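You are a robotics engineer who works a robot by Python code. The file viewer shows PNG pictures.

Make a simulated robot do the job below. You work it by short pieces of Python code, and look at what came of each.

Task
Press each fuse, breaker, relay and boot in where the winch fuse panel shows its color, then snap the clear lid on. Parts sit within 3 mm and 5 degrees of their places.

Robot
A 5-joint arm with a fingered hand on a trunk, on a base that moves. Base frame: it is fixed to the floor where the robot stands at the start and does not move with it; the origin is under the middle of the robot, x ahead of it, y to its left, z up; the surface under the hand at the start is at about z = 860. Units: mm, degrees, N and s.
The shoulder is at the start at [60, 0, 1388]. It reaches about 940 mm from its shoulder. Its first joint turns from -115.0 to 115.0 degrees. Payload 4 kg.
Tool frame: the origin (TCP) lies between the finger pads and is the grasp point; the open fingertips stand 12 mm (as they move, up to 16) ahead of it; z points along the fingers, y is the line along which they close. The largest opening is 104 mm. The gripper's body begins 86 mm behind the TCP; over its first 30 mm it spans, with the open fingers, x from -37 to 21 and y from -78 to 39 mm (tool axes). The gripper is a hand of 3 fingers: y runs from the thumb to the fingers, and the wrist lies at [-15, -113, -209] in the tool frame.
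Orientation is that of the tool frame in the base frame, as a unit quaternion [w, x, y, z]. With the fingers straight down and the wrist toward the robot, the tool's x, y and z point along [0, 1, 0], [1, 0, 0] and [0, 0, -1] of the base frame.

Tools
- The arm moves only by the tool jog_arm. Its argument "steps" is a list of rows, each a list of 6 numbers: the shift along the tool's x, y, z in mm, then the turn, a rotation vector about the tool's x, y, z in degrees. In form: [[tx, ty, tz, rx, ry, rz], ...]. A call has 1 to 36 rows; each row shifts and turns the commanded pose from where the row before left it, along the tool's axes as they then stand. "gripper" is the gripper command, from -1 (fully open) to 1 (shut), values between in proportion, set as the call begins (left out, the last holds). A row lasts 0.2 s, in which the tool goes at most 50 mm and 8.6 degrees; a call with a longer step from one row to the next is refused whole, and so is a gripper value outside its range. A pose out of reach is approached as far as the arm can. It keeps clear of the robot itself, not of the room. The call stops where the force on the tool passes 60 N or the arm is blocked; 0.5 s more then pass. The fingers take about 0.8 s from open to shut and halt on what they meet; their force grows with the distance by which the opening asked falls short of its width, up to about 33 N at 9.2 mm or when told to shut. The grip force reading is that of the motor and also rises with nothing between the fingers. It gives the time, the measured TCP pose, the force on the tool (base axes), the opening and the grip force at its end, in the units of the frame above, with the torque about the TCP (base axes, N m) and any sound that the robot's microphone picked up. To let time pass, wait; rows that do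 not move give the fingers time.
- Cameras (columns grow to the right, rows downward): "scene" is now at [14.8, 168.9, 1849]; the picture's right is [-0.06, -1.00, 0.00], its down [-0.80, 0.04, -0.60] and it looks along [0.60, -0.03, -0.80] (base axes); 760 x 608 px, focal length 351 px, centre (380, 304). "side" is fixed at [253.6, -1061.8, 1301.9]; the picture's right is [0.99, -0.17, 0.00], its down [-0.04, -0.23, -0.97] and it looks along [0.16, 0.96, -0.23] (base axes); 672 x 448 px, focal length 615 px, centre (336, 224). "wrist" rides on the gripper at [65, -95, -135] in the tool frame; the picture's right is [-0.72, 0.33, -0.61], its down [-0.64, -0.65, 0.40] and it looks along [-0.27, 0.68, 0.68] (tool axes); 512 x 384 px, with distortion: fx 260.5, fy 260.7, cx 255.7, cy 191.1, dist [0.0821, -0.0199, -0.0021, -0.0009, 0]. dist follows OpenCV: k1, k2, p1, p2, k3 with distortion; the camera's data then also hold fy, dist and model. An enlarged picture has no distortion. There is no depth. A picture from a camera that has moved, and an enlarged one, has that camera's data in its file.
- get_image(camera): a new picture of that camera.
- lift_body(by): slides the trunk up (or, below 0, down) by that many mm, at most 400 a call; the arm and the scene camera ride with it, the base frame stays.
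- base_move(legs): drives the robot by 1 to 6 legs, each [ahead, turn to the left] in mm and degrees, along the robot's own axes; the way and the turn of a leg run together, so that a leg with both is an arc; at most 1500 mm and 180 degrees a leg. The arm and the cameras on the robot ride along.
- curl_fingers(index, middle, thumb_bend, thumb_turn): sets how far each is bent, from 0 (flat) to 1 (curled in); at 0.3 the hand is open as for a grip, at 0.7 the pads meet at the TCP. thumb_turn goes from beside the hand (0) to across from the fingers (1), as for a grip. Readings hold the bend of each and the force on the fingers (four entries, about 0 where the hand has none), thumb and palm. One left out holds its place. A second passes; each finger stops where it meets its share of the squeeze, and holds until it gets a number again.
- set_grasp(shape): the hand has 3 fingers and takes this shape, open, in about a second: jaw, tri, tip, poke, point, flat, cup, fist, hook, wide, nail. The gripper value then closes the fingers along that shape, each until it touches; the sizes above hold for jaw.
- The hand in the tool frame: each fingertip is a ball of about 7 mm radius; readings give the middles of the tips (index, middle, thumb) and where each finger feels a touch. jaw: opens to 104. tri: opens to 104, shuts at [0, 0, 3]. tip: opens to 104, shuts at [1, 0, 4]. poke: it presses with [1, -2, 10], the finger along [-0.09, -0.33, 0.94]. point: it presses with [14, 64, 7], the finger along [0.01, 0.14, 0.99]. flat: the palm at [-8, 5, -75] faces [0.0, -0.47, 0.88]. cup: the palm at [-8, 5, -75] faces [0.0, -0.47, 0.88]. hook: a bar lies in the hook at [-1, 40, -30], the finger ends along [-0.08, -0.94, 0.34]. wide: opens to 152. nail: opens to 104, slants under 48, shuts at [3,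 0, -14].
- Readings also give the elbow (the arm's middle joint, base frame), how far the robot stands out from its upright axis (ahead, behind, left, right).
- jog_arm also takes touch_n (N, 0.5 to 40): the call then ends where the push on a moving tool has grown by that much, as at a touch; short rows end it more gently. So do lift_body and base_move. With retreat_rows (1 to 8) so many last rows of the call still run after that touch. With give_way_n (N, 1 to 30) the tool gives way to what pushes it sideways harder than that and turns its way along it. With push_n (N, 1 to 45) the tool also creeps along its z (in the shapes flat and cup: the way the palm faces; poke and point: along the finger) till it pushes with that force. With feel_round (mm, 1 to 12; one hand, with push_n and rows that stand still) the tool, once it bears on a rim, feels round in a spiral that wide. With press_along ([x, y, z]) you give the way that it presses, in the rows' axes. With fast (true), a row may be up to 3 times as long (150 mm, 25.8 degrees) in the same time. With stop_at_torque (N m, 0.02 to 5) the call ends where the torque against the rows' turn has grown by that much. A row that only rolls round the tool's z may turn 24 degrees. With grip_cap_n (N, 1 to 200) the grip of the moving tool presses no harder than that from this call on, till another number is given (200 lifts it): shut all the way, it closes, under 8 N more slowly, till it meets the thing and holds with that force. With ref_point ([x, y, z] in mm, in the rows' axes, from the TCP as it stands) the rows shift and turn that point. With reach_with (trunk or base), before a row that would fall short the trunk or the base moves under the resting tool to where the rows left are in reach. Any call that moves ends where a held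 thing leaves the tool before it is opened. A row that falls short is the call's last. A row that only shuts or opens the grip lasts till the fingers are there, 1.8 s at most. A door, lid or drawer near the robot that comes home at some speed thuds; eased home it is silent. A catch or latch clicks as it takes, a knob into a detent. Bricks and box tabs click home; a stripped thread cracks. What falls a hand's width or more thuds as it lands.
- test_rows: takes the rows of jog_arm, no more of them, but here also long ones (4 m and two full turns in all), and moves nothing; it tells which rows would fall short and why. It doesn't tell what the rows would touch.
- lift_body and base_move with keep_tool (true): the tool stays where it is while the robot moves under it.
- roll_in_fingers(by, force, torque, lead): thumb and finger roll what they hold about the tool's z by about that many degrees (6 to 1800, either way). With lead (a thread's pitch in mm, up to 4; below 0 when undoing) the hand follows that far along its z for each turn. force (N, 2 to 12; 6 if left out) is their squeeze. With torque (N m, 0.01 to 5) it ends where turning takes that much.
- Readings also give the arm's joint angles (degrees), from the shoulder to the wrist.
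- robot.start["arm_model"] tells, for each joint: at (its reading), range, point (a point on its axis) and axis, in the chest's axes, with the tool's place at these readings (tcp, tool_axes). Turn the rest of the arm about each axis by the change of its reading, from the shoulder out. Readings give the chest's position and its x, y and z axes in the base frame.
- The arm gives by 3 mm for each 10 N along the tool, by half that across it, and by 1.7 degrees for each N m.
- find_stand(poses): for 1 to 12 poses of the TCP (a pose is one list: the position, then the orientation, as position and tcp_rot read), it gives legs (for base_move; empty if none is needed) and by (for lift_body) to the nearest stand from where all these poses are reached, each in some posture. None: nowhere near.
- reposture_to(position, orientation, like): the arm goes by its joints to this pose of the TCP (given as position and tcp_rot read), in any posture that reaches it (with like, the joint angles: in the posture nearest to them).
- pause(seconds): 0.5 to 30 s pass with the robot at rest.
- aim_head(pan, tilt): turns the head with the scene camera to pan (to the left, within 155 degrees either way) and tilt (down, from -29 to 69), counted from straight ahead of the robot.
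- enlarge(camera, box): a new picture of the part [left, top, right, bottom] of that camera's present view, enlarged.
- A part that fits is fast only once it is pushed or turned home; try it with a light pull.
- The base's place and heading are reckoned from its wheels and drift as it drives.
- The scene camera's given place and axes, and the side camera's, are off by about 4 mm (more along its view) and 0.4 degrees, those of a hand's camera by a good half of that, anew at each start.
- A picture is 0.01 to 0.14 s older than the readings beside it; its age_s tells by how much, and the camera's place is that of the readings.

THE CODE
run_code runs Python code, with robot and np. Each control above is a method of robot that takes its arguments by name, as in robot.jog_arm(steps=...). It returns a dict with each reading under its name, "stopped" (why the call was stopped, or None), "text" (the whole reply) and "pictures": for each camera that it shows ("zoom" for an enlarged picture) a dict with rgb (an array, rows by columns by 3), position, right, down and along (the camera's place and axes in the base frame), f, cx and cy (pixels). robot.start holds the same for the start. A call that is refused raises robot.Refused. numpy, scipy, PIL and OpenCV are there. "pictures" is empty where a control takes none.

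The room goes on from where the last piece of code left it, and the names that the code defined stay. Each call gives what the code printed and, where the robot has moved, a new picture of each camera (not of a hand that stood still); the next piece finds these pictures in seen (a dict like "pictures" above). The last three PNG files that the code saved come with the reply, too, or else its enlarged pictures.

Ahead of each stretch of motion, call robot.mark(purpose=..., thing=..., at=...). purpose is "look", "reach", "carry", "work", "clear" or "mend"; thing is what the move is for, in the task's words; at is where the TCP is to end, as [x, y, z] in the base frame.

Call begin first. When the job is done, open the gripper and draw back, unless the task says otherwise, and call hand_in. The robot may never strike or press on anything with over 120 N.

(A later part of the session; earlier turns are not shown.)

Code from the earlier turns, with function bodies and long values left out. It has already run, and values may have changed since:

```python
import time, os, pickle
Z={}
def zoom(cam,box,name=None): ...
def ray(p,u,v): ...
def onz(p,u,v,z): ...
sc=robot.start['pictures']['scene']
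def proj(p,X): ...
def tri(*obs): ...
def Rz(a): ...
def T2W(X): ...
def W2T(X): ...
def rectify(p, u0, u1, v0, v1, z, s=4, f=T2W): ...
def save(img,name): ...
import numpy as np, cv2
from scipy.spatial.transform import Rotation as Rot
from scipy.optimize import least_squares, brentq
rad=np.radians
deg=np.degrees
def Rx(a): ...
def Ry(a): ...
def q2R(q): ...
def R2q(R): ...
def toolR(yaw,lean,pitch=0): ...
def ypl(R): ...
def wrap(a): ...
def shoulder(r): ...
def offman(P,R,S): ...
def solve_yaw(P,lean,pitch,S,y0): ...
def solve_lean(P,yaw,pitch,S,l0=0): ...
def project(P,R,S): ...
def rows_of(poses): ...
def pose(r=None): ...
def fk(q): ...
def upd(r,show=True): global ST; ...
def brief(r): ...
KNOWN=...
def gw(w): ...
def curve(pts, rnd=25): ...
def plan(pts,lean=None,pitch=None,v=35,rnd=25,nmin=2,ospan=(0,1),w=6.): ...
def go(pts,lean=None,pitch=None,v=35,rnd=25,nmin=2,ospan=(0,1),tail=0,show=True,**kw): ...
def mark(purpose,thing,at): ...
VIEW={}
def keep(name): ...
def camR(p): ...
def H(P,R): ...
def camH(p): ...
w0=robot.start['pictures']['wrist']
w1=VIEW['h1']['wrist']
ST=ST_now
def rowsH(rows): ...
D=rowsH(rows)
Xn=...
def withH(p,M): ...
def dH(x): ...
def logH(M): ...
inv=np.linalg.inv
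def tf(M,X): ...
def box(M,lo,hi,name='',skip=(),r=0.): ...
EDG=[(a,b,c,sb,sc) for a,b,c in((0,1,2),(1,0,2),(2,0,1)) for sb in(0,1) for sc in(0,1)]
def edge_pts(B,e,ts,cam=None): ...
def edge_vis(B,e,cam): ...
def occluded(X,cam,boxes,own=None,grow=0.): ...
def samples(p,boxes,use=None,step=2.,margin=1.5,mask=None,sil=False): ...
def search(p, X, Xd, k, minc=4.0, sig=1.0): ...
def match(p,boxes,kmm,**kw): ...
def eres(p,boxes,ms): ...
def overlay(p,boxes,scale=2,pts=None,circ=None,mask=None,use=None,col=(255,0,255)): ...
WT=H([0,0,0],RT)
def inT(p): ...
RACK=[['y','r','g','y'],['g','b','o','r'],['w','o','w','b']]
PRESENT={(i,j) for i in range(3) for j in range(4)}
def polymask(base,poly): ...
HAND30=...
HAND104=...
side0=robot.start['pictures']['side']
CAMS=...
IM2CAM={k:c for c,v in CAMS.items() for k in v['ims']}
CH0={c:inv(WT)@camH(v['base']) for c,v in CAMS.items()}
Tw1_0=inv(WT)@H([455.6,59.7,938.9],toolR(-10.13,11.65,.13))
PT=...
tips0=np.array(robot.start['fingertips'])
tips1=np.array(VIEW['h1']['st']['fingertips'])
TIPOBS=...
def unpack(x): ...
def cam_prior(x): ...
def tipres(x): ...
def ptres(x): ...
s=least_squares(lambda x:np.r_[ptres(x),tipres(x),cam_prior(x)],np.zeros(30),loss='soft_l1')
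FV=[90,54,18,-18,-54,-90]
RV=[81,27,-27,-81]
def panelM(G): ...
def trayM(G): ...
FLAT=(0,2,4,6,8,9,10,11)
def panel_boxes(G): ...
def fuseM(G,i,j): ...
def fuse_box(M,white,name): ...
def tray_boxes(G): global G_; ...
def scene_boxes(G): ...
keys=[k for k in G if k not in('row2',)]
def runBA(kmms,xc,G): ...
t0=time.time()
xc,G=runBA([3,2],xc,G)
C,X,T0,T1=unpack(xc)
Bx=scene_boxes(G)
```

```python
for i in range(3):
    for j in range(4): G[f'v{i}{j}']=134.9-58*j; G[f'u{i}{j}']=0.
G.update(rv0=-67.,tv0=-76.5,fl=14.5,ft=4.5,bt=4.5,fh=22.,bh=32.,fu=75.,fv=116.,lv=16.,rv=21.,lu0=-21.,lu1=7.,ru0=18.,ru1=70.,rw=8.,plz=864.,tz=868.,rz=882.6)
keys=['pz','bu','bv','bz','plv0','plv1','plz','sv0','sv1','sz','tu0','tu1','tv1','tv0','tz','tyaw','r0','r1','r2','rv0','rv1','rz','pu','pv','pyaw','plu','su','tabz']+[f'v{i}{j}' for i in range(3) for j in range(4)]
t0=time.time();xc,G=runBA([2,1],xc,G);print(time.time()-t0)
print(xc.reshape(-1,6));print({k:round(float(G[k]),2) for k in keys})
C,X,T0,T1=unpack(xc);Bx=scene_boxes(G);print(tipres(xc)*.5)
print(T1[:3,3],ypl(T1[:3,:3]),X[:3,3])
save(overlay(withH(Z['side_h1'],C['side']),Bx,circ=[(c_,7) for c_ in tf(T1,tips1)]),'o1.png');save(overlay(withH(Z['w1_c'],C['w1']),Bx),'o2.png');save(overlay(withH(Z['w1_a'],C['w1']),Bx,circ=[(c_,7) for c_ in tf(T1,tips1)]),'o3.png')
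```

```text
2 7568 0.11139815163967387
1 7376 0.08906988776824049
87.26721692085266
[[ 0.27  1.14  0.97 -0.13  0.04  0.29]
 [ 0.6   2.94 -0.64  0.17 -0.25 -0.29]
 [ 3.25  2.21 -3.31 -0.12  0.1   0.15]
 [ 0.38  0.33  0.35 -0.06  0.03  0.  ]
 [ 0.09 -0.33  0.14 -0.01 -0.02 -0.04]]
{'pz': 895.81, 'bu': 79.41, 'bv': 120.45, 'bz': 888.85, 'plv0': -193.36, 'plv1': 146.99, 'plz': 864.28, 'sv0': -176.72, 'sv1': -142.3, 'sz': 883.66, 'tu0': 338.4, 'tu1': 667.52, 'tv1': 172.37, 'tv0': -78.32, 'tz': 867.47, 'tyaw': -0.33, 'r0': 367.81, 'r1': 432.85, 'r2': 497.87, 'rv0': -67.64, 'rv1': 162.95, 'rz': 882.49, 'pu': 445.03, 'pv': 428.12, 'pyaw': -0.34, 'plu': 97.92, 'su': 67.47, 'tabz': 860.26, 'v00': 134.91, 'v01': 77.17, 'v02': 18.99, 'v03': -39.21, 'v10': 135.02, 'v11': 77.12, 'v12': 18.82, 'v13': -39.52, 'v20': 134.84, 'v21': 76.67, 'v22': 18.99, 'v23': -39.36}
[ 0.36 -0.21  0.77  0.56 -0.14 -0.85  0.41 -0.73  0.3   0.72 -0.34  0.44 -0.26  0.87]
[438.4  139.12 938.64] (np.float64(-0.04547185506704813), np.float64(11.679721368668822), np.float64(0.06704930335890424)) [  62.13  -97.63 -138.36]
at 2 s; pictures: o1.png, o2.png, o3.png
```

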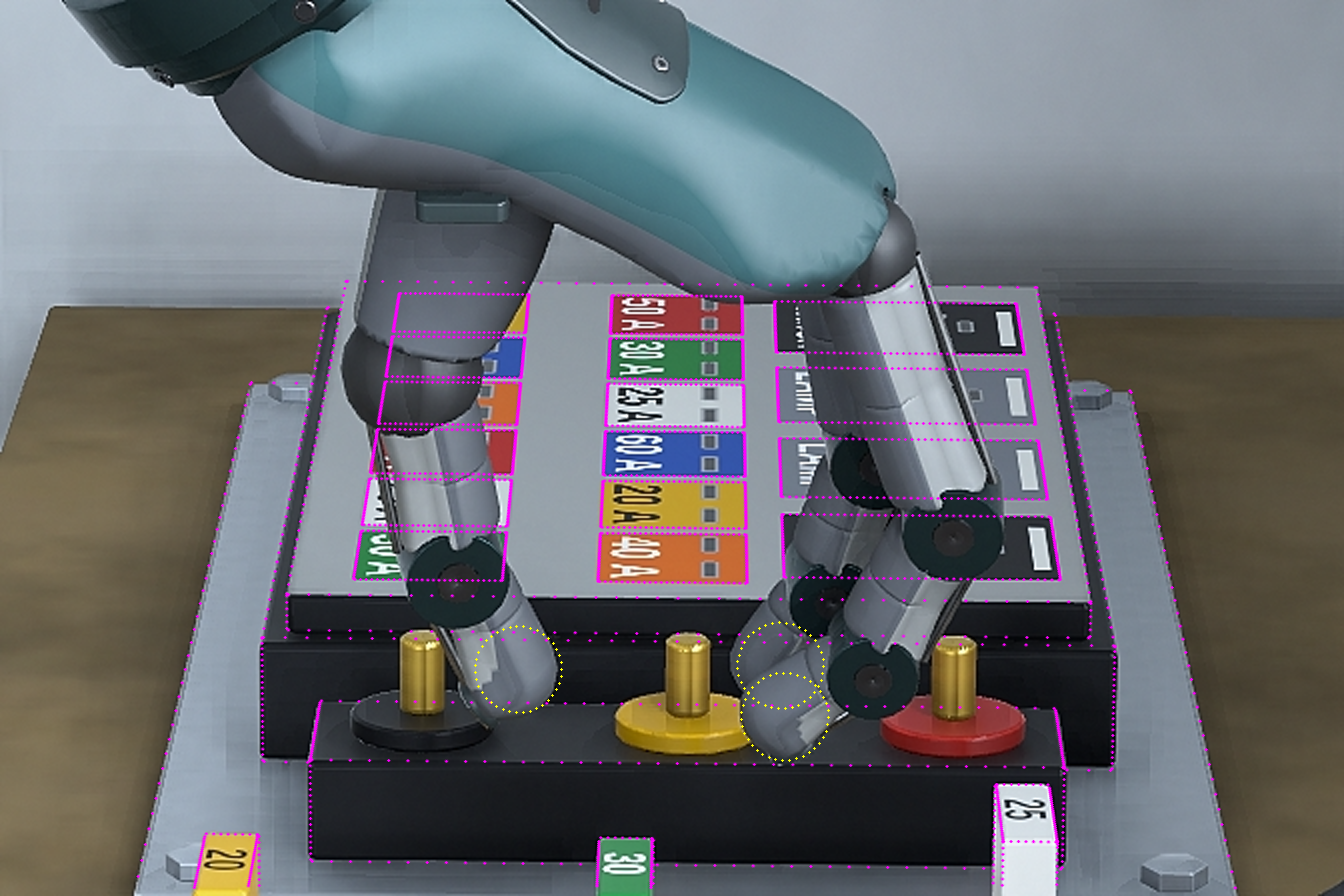

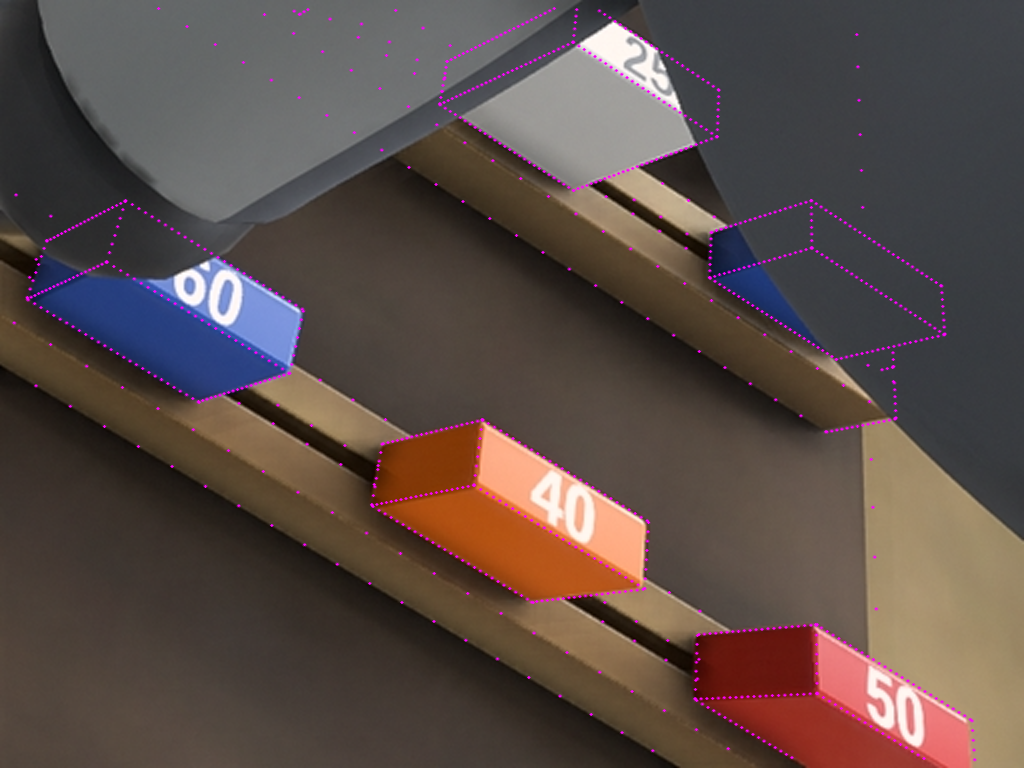

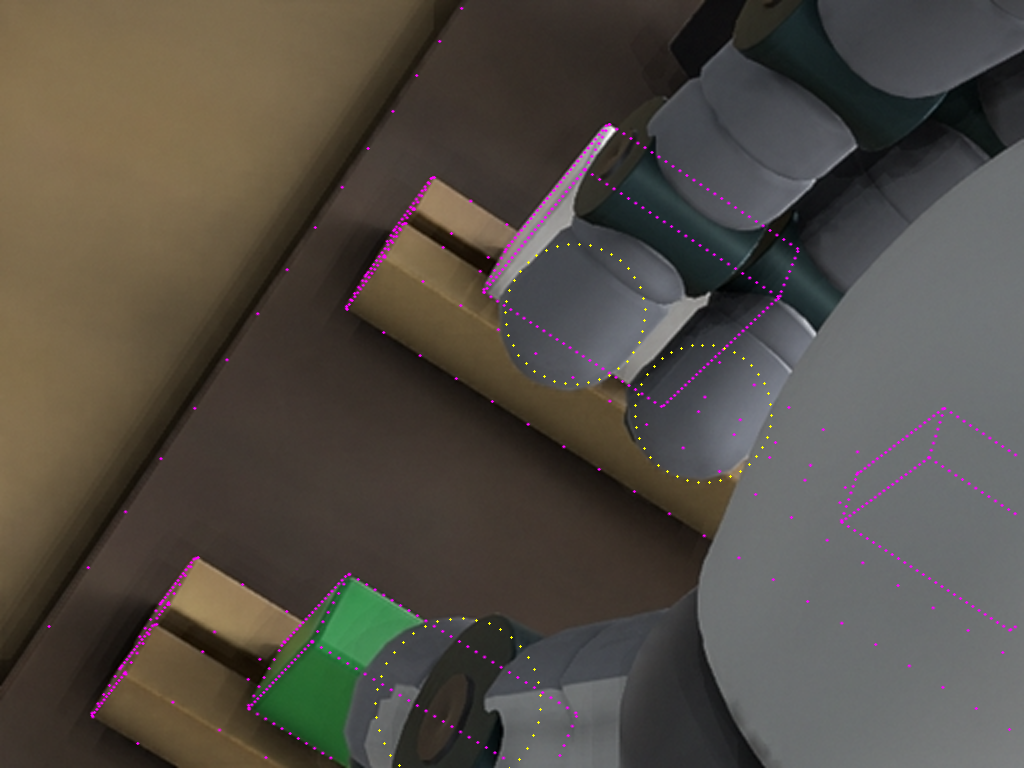

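```python
# panel frame Q: origin under the middle of the panel face
TQ_=panelM(G); QT=inv(TQ_)
GQ=dict(G); Mtr=QT@trayM(G); off=tf(Mtr,[500,45,0])[0]-[500,45,0]
for k in('tu0','tu1','r0','r1','r2'): GQ[k]+=off[0]
for k in['tv0','tv1','rv0','rv1']+[f'v{i}{j}' for i in range(3) for j in range(4)]: GQ[k]+=off[1]
GQ.update(pu=0.,pv=0.,pyaw=0.,tyaw=0.); GQ['tv0']=GQ['rv0']-9.5
GT=G; G=GQ; print({k:round(float(G[k]),2) for k in keys})
XC=X.copy(); SIDE=QT@C['side']; SCENE0=QT@C['scene']
class S_: pass
K=S_(); K.T=QT@T1; K.WQ=WT@TQ_   # K.T: tool in Q;  K.WQ: Q -> odometry
lib=r'''
def SQ(): return tf(inv(K.WQ),shoulder(ST))[0]
def baseQ():
    M=inv(K.WQ)@H(ST['chest position'],np.array(ST['chest axes']).T); return np.array([M[0,3],M[1,3],deg(np.arctan2(M[1,0],M[0,0]))])
def readQ(): return inv(K.WQ)@H(*pose())
def plan(pts,lean=None,pitch=None,v=35,rnd=25,nmin=2,ospan=(0,1),w=6.,T=None,S=None):
    T=K.T if T is None else T; S=SQ() if S is None else S
    P,R=T[:3,3],T[:3,:3]; R=project(P,R,S); y0,l0,p0=ypl(R)
    lean=l0 if lean is None else lean; pitch=p0 if pitch is None else pitch
    C=curve([P]+list(pts),rnd); s=np.r_[0,np.cumsum(np.linalg.norm(np.diff(C,axis=0),axis=1))]+np.arange(len(C))*1e-9
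    n=max(nmin,int(np.ceil(1.3*s[-1]/v)))
    while True:
        t=np.linspace(0,1,n+1); e=.4*t+.6*(3*t*t-2*t**3); poses=[(P,R)]; y=y0
        for ei in e[1:]:
            Pi=np.array([np.interp(ei*s[-1],s,C[:,k]) for k in range(3)])
            f=np.clip((ei-ospan[0])/(ospan[1]-ospan[0]),0,1); li=l0+f*(lean-l0); pi=p0+f*(pitch-p0)
            y=solve_yaw(Pi,li,pi,S,y); poses.append((Pi,toolR(y,li,pi)))
        # shifts are reckoned from the tool's real axes, turns from the model's
        rows=[];Rr=T[:3,:3].copy()
        for (Pa,Ra),(Pb,Rb) in zip(poses[:-1],poses[1:]):
            dR=Ra.T@Rb; rows.append([round(float(x),4) for x in np.r_[Rr.T@(Pb-Pa),deg(Rot.from_matrix(dR).as_rotvec())]]); Rr=Rr@dR
        if max(np.linalg.norm(r[3:]) for r in rows)<=w and max(np.linalg.norm(r[:3]) for r in rows)<=48: return rows
        n+=1
def brief(r):
    T=readQ()
    extra=[l for l in r['text'].split('\n') if l.split(':')[0] not in KNOWN]
    print('t',r['t'],'read',T[:3,3],np.array(ypl(T[:3,:3])),'F',K.WQ[:3,:3].T@r['wrist_force'],'w',r['gripper_width'],'ff',r['finger_force'],'stop',r['stopped'],extra)
def jog(rows,show=True,**kw):
    r=upd(robot.jog_arm(steps=rows,**kw),show)
    if r['stopped'] or 'push_n' in kw or 'give_way_n' in kw: K.T=readQ()
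    else:
        K.T=K.T@rowsH(rows); d=np.linalg.norm(K.T[:3,3]-readQ()[:3,3])
        if d>4.5: print('!! reading differs from reckoning by',d); K.T=readQ()
    return r
def go(pts,lean=None,pitch=None,v=35,rnd=25,nmin=2,ospan=(0,1),tail=0,head=0,show=True,**kw):
    return jog([[0]*6]*head+plan(pts,lean,pitch,v,rnd,nmin,ospan)+[[0]*6]*tail,show,**kw)
def mark(purpose,thing,at): robot.mark(purpose=purpose,thing=thing,at=[round(float(x),1) for x in tf(K.WQ,at)[0]])
def showT(T=None,s='tool'):
    T=K.T if T is None else T; print(s,T[:3,3],np.array(ypl(T[:3,:3])))
'''
exec(lib); open('lib4.py','w').write(lib)
showT();showT(readQ());print(SQ(),baseQ())
Ff=fuseM(G,1,0)[:3,3]; g=Ff+[.8,0,22-2.5]; print(g)
l=solve_lean(g,0,0,SQ());print(l)
mark('reach','green 30 A fuse',g)
go([g+[0,0,18],g],lean=l,pitch=0,v=15,rnd=10,gripper=gw(24))
showT()
zoom('wrist',[190,180,290,255],'w2_a');zoom('side',[290,245,402,320],'side_2')
save(overlay(withH(Z['w2_a'],K.T@XC),scene_boxes(G),circ=[(c_,7) for c_ in tf(K.T,ST['fingertips'])]),'o1.png')
save(overlay(withH(Z['side_2'],SIDE),scene_boxes(G),circ=[(c_,7) for c_ in tf(K.T,ST['fingertips'])]),'o2.png')
```

```text
{'pz': 895.81, 'bu': 79.41, 'bv': 120.45, 'bz': 888.85, 'plv0': -193.36, 'plv1': 146.99, 'plz': 864.28, 'sv0': -176.72, 'sv1': -142.3, 'sz': 883.66, 'tu0': -104.33, 'tu1': 224.79, 'tv1': -255.42, 'tv0': -504.93, 'tz': 867.47, 'tyaw': 0.0, 'r0': -74.92, 'r1': -9.87, 'r2': 55.14, 'rv0': -495.43, 'rv1': -264.84, 'rz': 882.49, 'pu': 0.0, 'pv': 0.0, 'pyaw': 0.0, 'plu': 97.92, 'su': 67.47, 'tabz': 860.26, 'v00': -292.88, 'v01': -350.62, 'v02': -408.79, 'v03': -467.0, 'v10': -292.77, 'v11': -350.67, 'v12': -408.96, 'v13': -467.31, 'v20': -292.94, 'v21': -351.12, 'v22': -408.79, 'v23': -467.15}
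tool [  -4.89 -289.04  938.64] [ 0.3  11.68  0.07]
tool [  -3.47 -289.06  940.2 ] [ 0.35 11.64  0.13]
[-383.95 -419.9  1387.6 ] [-442.96 -430.78   10.44]
[  -9.07 -292.77  901.99]
11.663397489447078
t 3.0 read [  -9.61 -292.13  902.1 ] [ 0.19 11.47  0.13] F [ 0.3   0.05 -0.2 ] w 22.8 ff 0.0 stop None []
tool [  -9.07 -292.77  901.99] [-0.01 11.66 -0.  ]
at 3 s; pictures: scene, wrist, side, o1.png, o2.png
```

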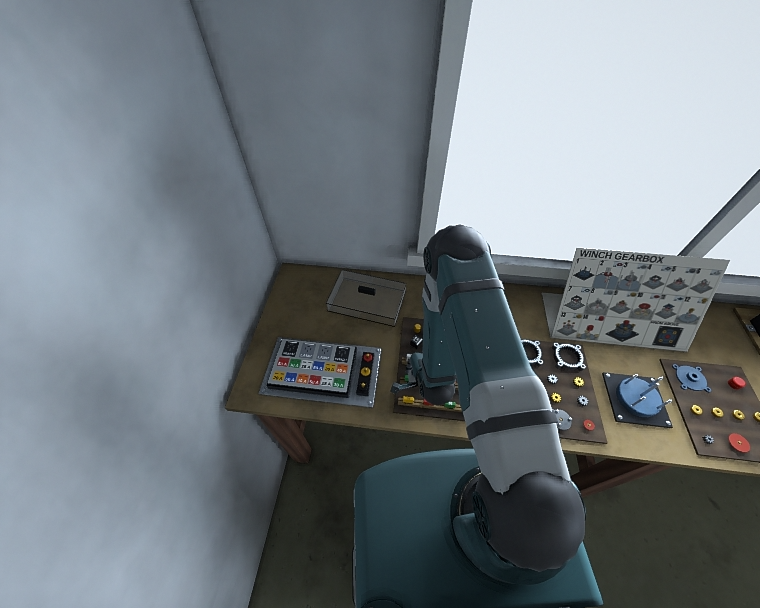

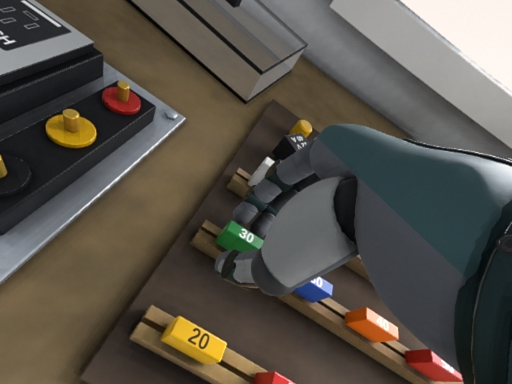

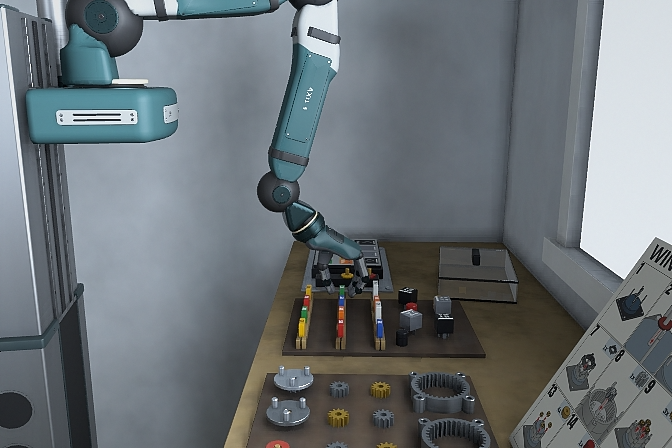

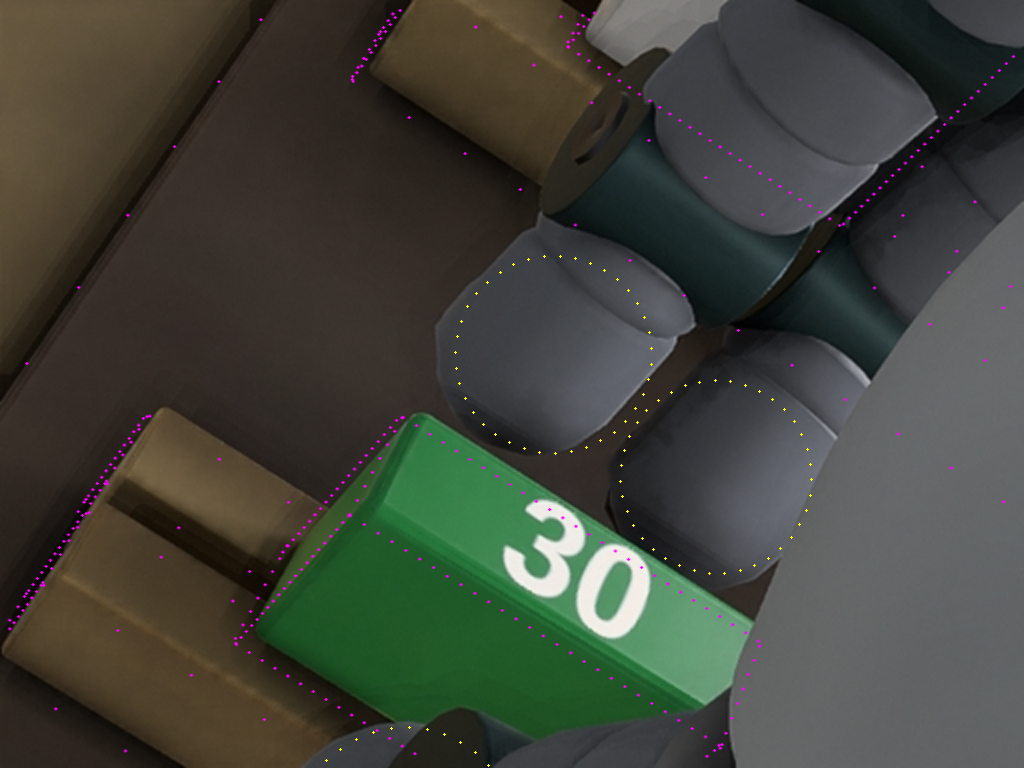

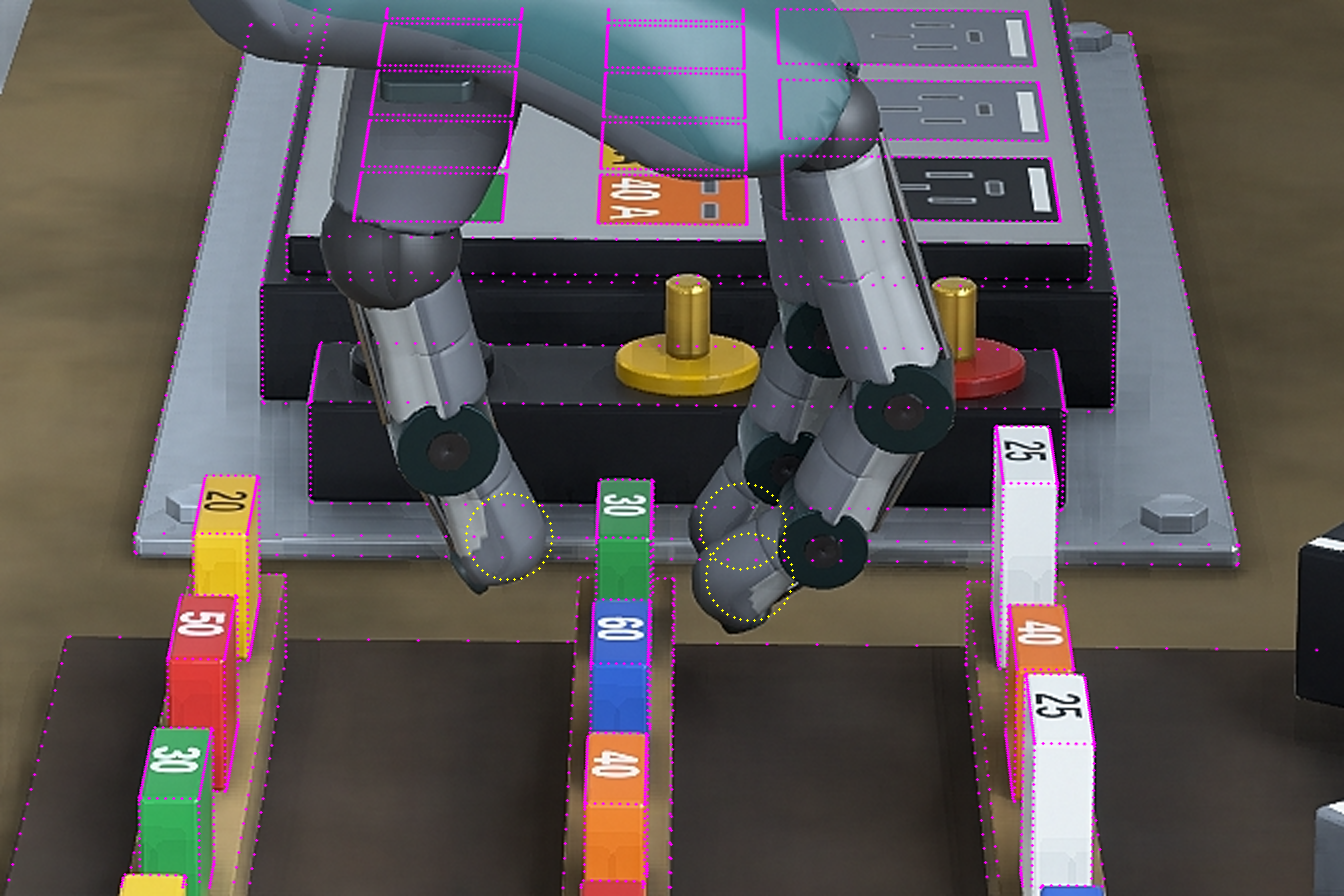

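```python
lib=r'''
WBASE={k:v for k,v in w1.items()}
HANDM=[(208,268),(214,248),(238,240),(252,236),(228,222),(234,195),(268,156),(325,120),(400,122),(512,150),(512,384),(455,384),(425,340),(350,258),(325,280),(272,304),(240,294),(215,284)]
def mk_mask(poly):
    m=np.zeros((384,512),np.uint8);cv2.fillPoly(m,[np.array(poly,np.int32)],1);return m
MASK=mk_mask(HANDM)
def wmask(Cm,m=None,extra=()):
    m=MASK if m is None else m
    def f(X):
        q=proj(withH(WBASE,Cm),X).astype(int);o=m[np.clip(q[:,1],0,383),np.clip(q[:,0],0,511)]>0
        if len(extra): o|=occluded(X,Cm[:3,3],extra,None,1.)
        return o
    return f
TILES=[[0,100,200,250],[0,234,200,384],[150,234,350,384],[280,234,480,384],[100,20,300,170],[160,170,300,275]]
def shots(tiles=TILES): return [zoom('wrist',t) for t in tiles]
def fit_cam(ims,boxes,T0,sig=(5,5,1.5,.25,.25,1.),kmms=(4,2,1,.6),mask=None,extra=(),step=4.,use=None):
    # the tool pose in Q, from the hand camera; prior about T0 (shift and turn along Q axes)
    x=np.zeros(6);sig=np.array(sig,float)
    def TT(x): return H(T0[:3,3]+x[:3],Rot.from_rotvec(rad(x[3:])).as_matrix()@T0[:3,:3])
    for kmm in kmms:
        Cm=TT(x)@XC;Xs=[];qs=[];ns=[];ss=[];cs=[]
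        ex=[dict(B,M=TT(x)@B['M']) for B in extra]
        for p in ims:
            pp=withH(p,Cm)
            for i,j,ts,q,n,s in match(pp,boxes,kmm,step=step,mask=wmask(Cm,mask,ex),use=use):
                Xs.append(edge_pts(boxes[i],EDG[j],ts,Cm[:3,3]));qs.append((q-[p['cx'],p['cy']])/p['f']);ns.append(n)
        Xs=np.concatenate(Xs);qs=np.concatenate(qs);ns=np.concatenate(ns)
        def e_(x):
            Y=tf(inv(TT(x)@XC),Xs);return ((Y[:,:2]/Y[:,2:]-qs)*ns).sum(1)*Y[:,2]
        def f(x):
            e=e_(x);sc_=kmm*.25;return np.r_[np.sign(e)*sc_*np.sqrt(np.log1p((e/sc_)**2))/.5,x/sig]
        x=least_squares(f,x).x
    e=e_(x);return TT(x),x,(len(e),round(float(np.median(np.abs(e))),3),round(float(np.mean(np.abs(e)<.25)),2))
def sync(T,w=1.):
    # odometry drift from this fix (yaw, x, y)
    Pw,Rw=pose();M=Rw@T[:3,:3].T;a=np.arctan2(M[1,0]-M[0,1],M[0,0]+M[1,1]);a0=np.arctan2(K.WQ[1,0],K.WQ[0,0])
    p0=tf(K.WQ,T[:3,3])[0];Rn=Rz(a0+w*(a-a0));pn=p0+w*(Pw-p0);t=pn-Rn@T[:3,3];t[2]=0;K.WQ=H(t,Rn)
def locate(extra=(),w=.5,show=True,**kw):
    K.ims=shots();T,x,q=fit_cam(K.ims,all_boxes(),K.T,extra=extra,**kw)
    if show: print('fix',x,q);showT(T)
    K.T=T;sync(T,w);return q
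PLACED=[]
def all_boxes(): return scene_boxes(G)+PLACED
def mosaic(ims,cols=2):
    h=max(i.shape[0] for i in ims);w=max(i.shape[1] for i in ims);rows=(len(ims)+cols-1)//cols;o=np.zeros((h*rows,w*cols,3),np.uint8)
    for k,i in enumerate(ims): o[k//cols*h:k//cols*h+i.shape[0],k%cols*w:k%cols*w+i.shape[1]]=i
    return o
'''
exec(lib); open('lib5.py','w').write(lib)
t0=time.time();locate(w=.3);print(time.time()-t0)
T_pre=K.T.copy()
mark('reach','green 30 A fuse',K.T[:3,3])
r=jog([[0]*6],gripper=1)
print(r['fingertips'],r['finger forces'],r['bend'],r['torque'])
locate(w=.3)
zoom('wrist',[190,190,290,265],'w3_a');zoom('side',[290,245,402,320],'side_3')
save(overlay(withH(Z['w3_a'],K.T@XC),scene_boxes(G),circ=[(c_,7) for c_ in tf(K.T,ST['fingertips'])]),'o1.png')
save(overlay(withH(Z['side_3'],SIDE),scene_boxes(G),circ=[(c_,7) for c_ in tf(K.T,ST['fingertips'])]),'o2.png')
```

```text
fix [-0.91  0.57 -0.41  0.06  0.15  0.3 ] (791, 0.097, 0.77)
tool [  -9.99 -292.2   901.59] [ 0.29 11.71  0.14]
10.838584423065186
t 4.5 read [  -9.6  -292.84  902.  ] [ 0.2  11.49 -0.03] F [ 1.85  0.44 -0.3 ] w 3.5 ff 33.3 stop None ['mean force: [0.84, -0.14, 0.25]', 'touch: [[5.4, 3.5, 4.3], [-11.0, 3.9, 4.5], [0.7, -4.5, 2.3]]']
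[[5.4, 7.7, 4.0], [-11.7, 9.6, 4.2], [1.9, -8.3, 2.0]] [20.8, 10.3, 0.0, 0.0, 29.1, 0.1] [0.69, 0.69, 0.67, 1.0] [-0.02, -0.02, 0.0]
fix [ 0.68 -0.14  0.1  -0.   -0.07 -0.04] (793, 0.098, 0.78)
tool [  -9.31 -292.34  901.69] [ 0.25 11.71  0.08]
at 4 s; pictures: scene, wrist, side, o1.png, o2.png
```

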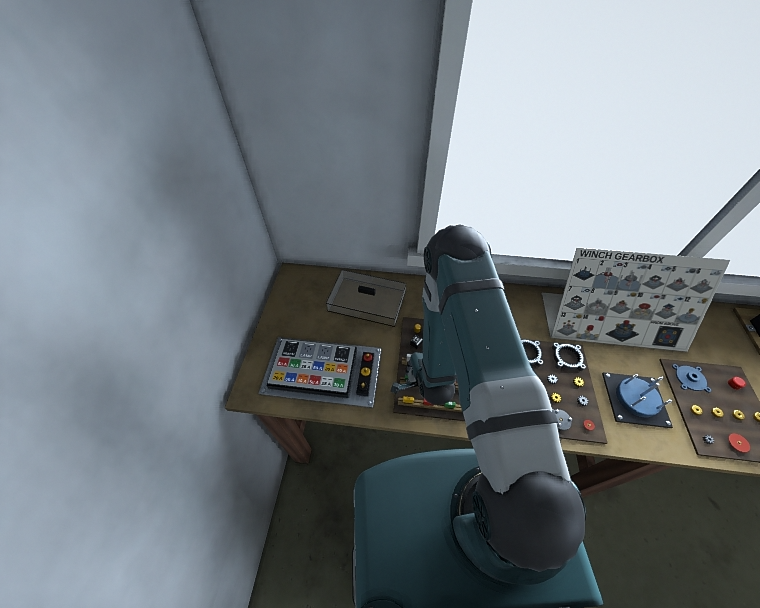

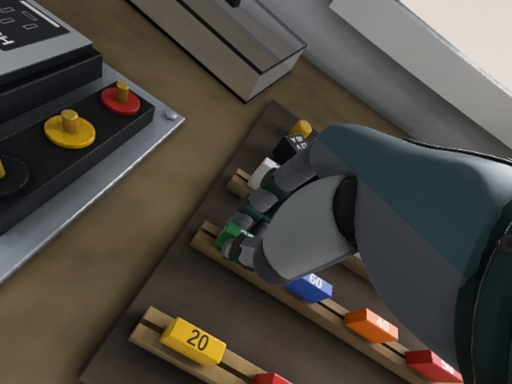

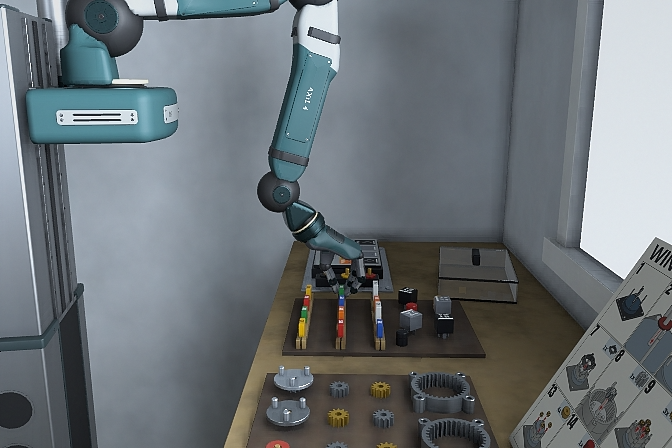

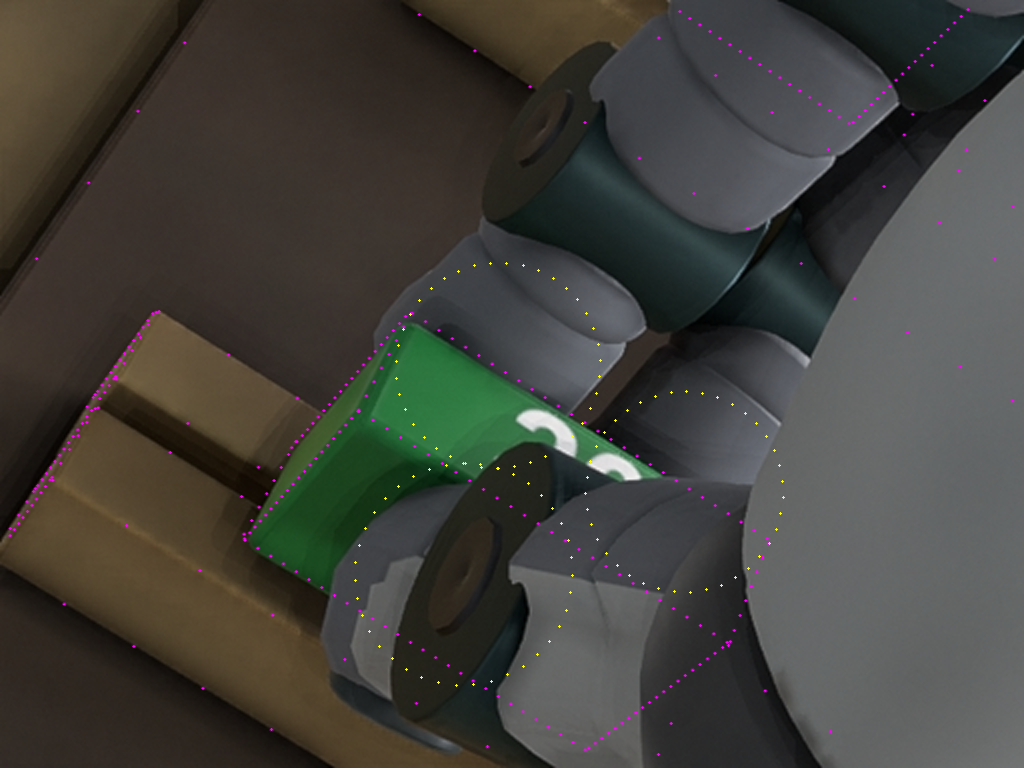

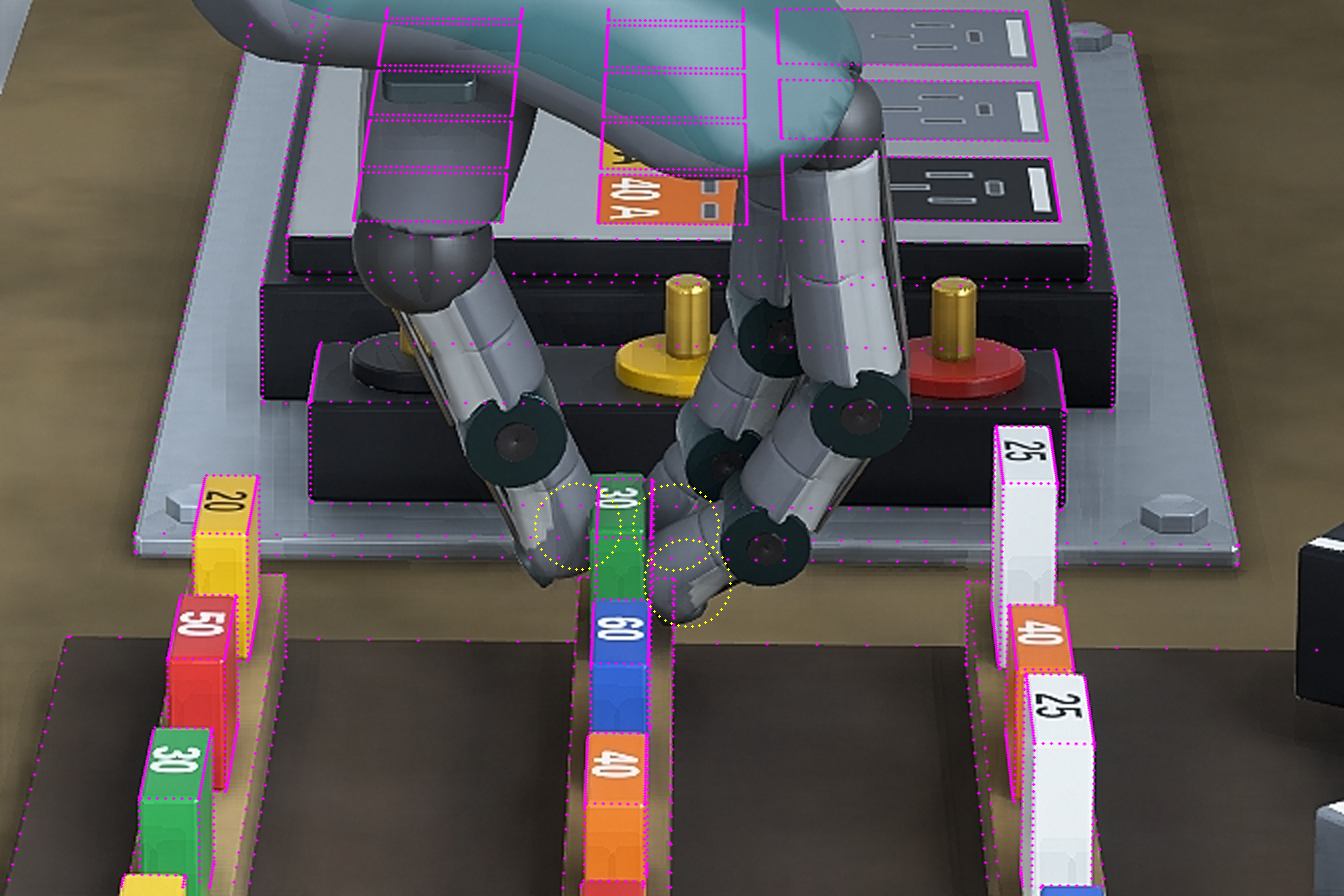

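```python
FIN0=inv(K.T)@fuseM(G,1,0); PRESENT.discard((1,0))
p0=K.T[:3,3].copy()
mark('carry','green 30 A fuse',p0+[0,0,55])
r=go([p0+[0,0,55]],v=18)
print(r['fingertips'],r['finger forces'],r['torque'])
locate(w=.3,extra=[box(FIN0,[-4.5,-14.5,-13],[4.5,14.5,22])])
zoom('wrist',[192,205,277,269],'w4_a');zoom('side',[290,220,402,295],'side_4')
Fb=fuse_box(K.T@FIN0,False,'held')
save(overlay(withH(Z['w4_a'],K.T@XC),[Fb]),'o1.png')
save(overlay(withH(Z['side_4'],SIDE),[Fb]),'o2.png')
```

```text
t 5.6 read [  -9.45 -291.35  957.5 ] [ 0.22 11.49 -0.03] F [0.46 0.8  0.1 ] w 3.0 ff 32.2 stop None ['touch: [[5.3, 3.4, 4.1], [-11.4, 3.8, 3.6], [0.3, -5.0, 2.0]]']
[[5.4, 7.7, 4.0], [-10.7, 8.3, 4.7], [0.0, -9.3, 2.0]] [20.4, 10.1, 0.0, 0.0, 30.4, 0.0] [-0.01, -0.03, 0.0]
fix [-0.36  0.46  0.97 -0.11 -0.04 -0.01] (1117, 0.093, 0.78)
tool [  -9.67 -291.88  957.66] [ 0.24 11.6   0.04]
at 6 s; pictures: scene, wrist, side, o1.png, o2.png
```

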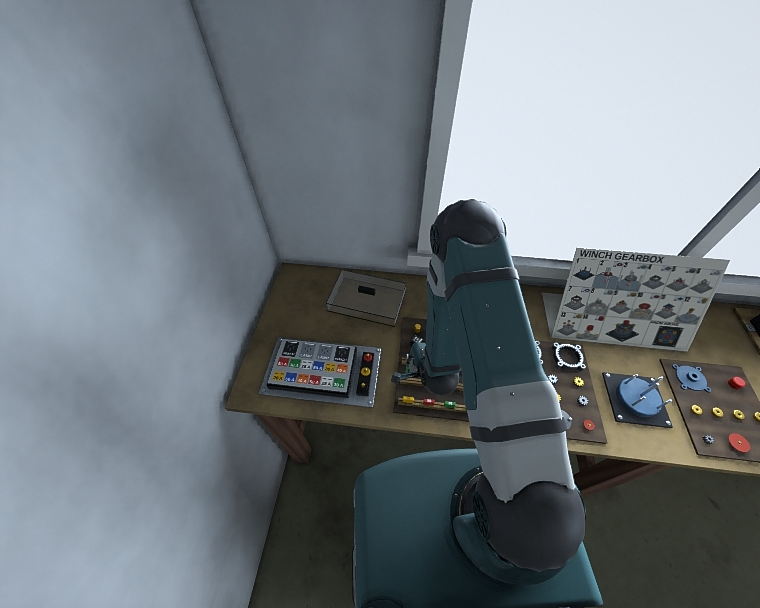

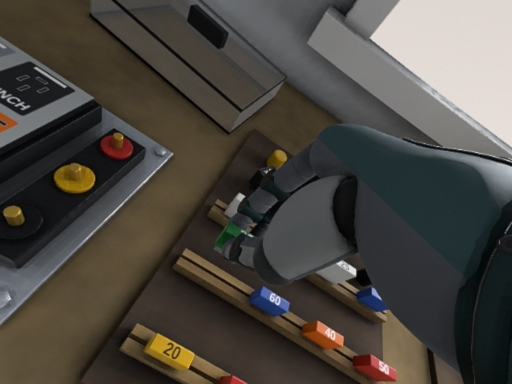

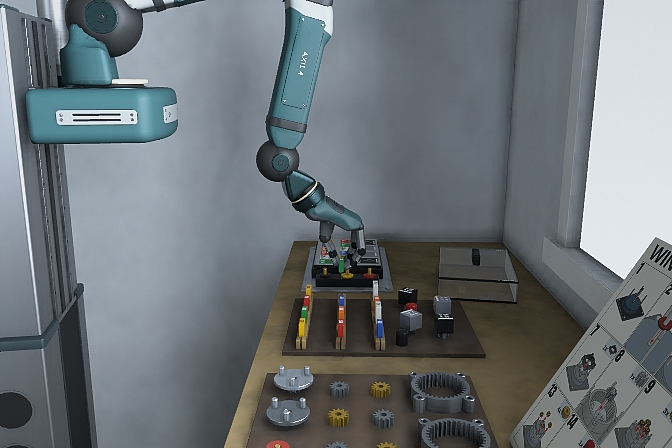

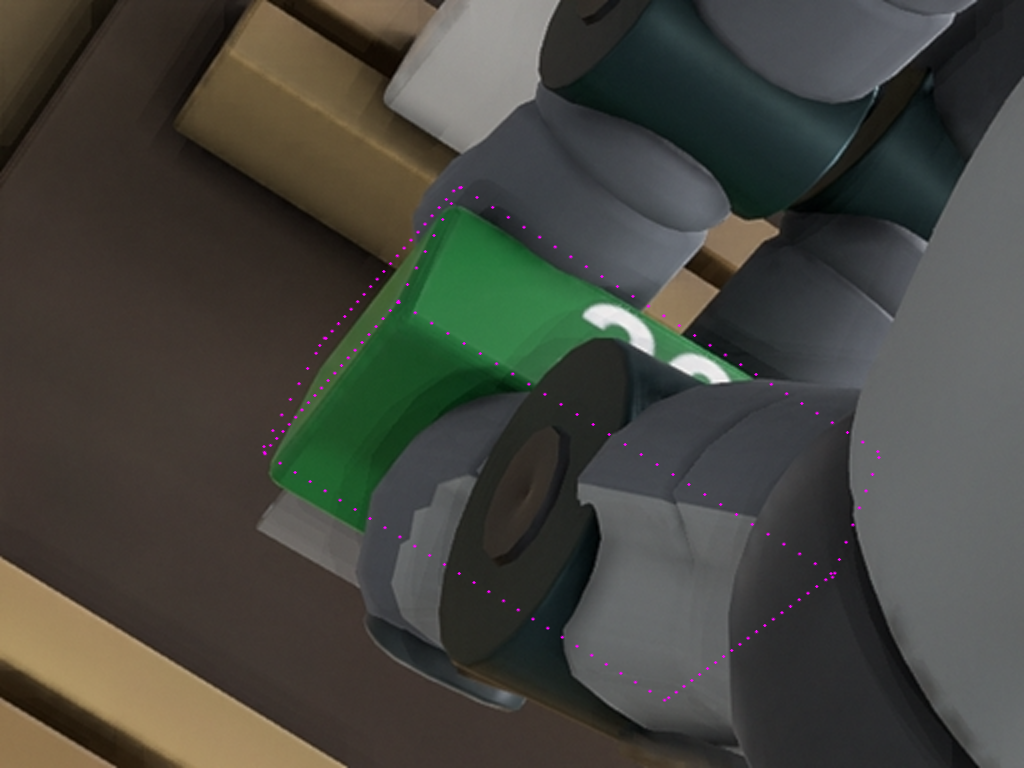

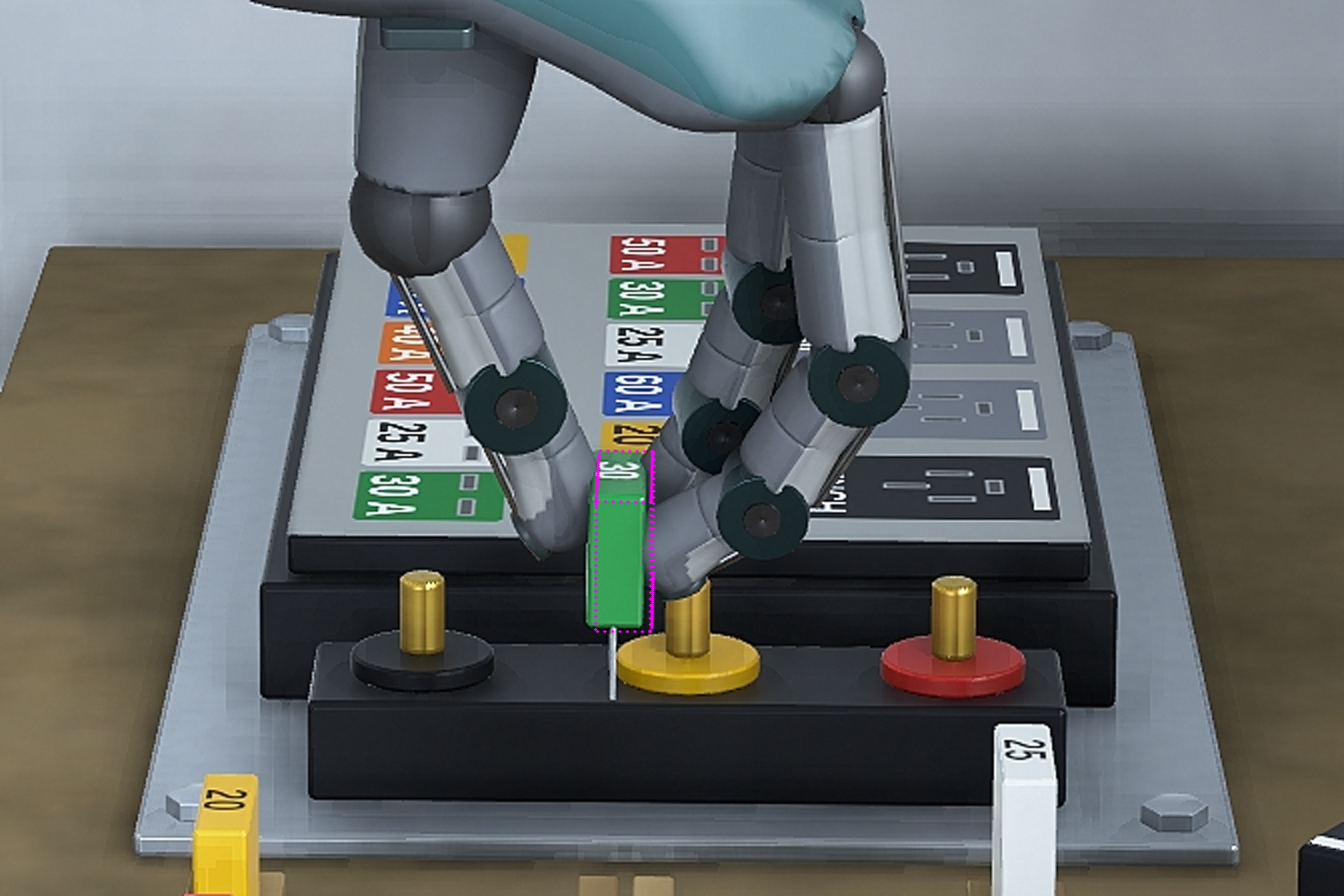

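```python
lib=r'''
THUMB9=[(221.5,259),(221.5,247),(225,241),(231,237),(236,236.5),(239,233),(244,232),(251,235.5),(262,235),(262,225),(275,190),(512,150),(512,384),(300,384),(225,268)]
def mk_mask_hi(poly,s=6):
    m=np.zeros((384*s,512*s),np.uint8);cv2.fillPoly(m,[(np.array(poly)*s).astype(np.int32)],1);return m
THM=mk_mask_hi(THUMB9)
def hmask(Cm,m,s=6):
    def f(X):
        q=(proj(withH(WBASE,Cm),X)*s).astype(int);return m[np.clip(q[:,1],0,384*s-1),np.clip(q[:,0],0,512*s-1)]>0
    return f
BL=dict(L=13.,a=4.2,b=12.2,t=.45)
def fuse_parts(M,white):
    return [fuse_box(M,white,'held')]+[box(M,[-BL['t'],lo,-BL['L']],[BL['t'],hi,0],'blade',skip=(1,3,5,7)) for lo,hi in((BL['a'],BL['b']),(-BL['b'],-BL['a']))]
def side_zoom(Pq,dy=0):
    c=proj(withH(side0,SIDE),Pq)[0];return zoom('side',[c[0]-56,c[1]-37.3+dy,c[0]+56,c[1]+37.3+dy])
def fit_held(F0,parts,pw,ps,m=None,sig=(1.,1.,1.,2,1.5,2),kmms=(2,1.2,.7,.5),others=(),ws=.6):
    x=np.zeros(6);sig=np.array(sig,float);Cm=K.T@XC;m=THM if m is None else m
    views=[(withH(pw,Cm),hmask(Cm,m),1.)]+([(withH(ps,SIDE),None,ws)] if ps is not None else [])
    for kmm in kmms:
        Bx=parts(K.T@F0@dH(x));n=len(Bx);MS=[match(p,Bx+list(others),kmm,step=.8,margin=1.2,mask=mk,use=lambda s:s in('held','blade')) for p,mk,w in views]
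        def f(x):
            Bx=parts(K.T@F0@dH(x));o=[];f.e=[]
            for (p,mk,w),ms in zip(views,MS):
                e=eres(p,Bx,ms);f.e.append(e);sc_=kmm*.3;o.append(w*np.sign(e)*sc_*np.sqrt(np.log1p((e/sc_)**2))/.3)
            return np.r_[np.concatenate(o),x/sig]
        x=least_squares(f,x).x
    f(x);return F0@dH(x),x,[(len(e),round(float(np.median(np.abs(e))),3) if len(e) else 0) for e in f.e]
def crop_ov(p,boxes,c,half,out=600,**kw):
    q=proj(p,c)[0];s=p['f']/((c-p['position'])@p['along']);r=half*s;sc=out/(2*r)
    M=np.array([[sc,0,-(q[0]-r)*sc+(sc-1)/2],[0,sc,-(q[1]-r)*sc+(sc-1)/2]])
    pp=dict(p,rgb=cv2.warpAffine(p['rgb'],M,(out,out),flags=cv2.INTER_CUBIC),f=p['f']*sc,cx=(p['cx']-q[0]+r)*sc,cy=(p['cy']-q[1]+r)*sc)
    return overlay(pp,boxes,scale=1,**kw)
def rpy(M): return deg(Rot.from_matrix(M[:3,:3]).as_rotvec())
'''
exec(lib); open('lib6.py','w').write(lib)
F1=FIN0@dH([-1.2,0,.5,0,0,0])
F1,x,q=fit_held(F1,lambda M:fuse_parts(M,False),Z['w4_a'],Z['side_4']);print(x,q)
M=K.T@F1;print(M[:3,3],rpy(M),'in tool',F1[:3,3])
F2,x,q=fit_held(F1,lambda M:fuse_parts(M,False),Z['w4_a'],None);print('wrist only',x,q)
c=tf(M,[0,0,5])[0]
save(mosaic([crop_ov(withH(Z['w4_a'],K.T@XC),fuse_parts(M,False),c+[0,6,0],20,700),crop_ov(withH(Z['side_4'],SIDE),fuse_parts(M,False),c,28,700)]),'o1.png')
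```

```text
[-0.28 -0.68  0.27 -2.03  1.   -0.23] [(114, 0.068), (225, 0.12)]
[ -11.7  -293.02  939.24] [-2.14  0.96 -0.24] in tool [-4.81 -2.03 17.82]
wrist only [-0.12  0.05 -0.42 -0.81 -0.43 -3.19] [(110, 0.133)]
at 6 s; pictures: o1.png
```

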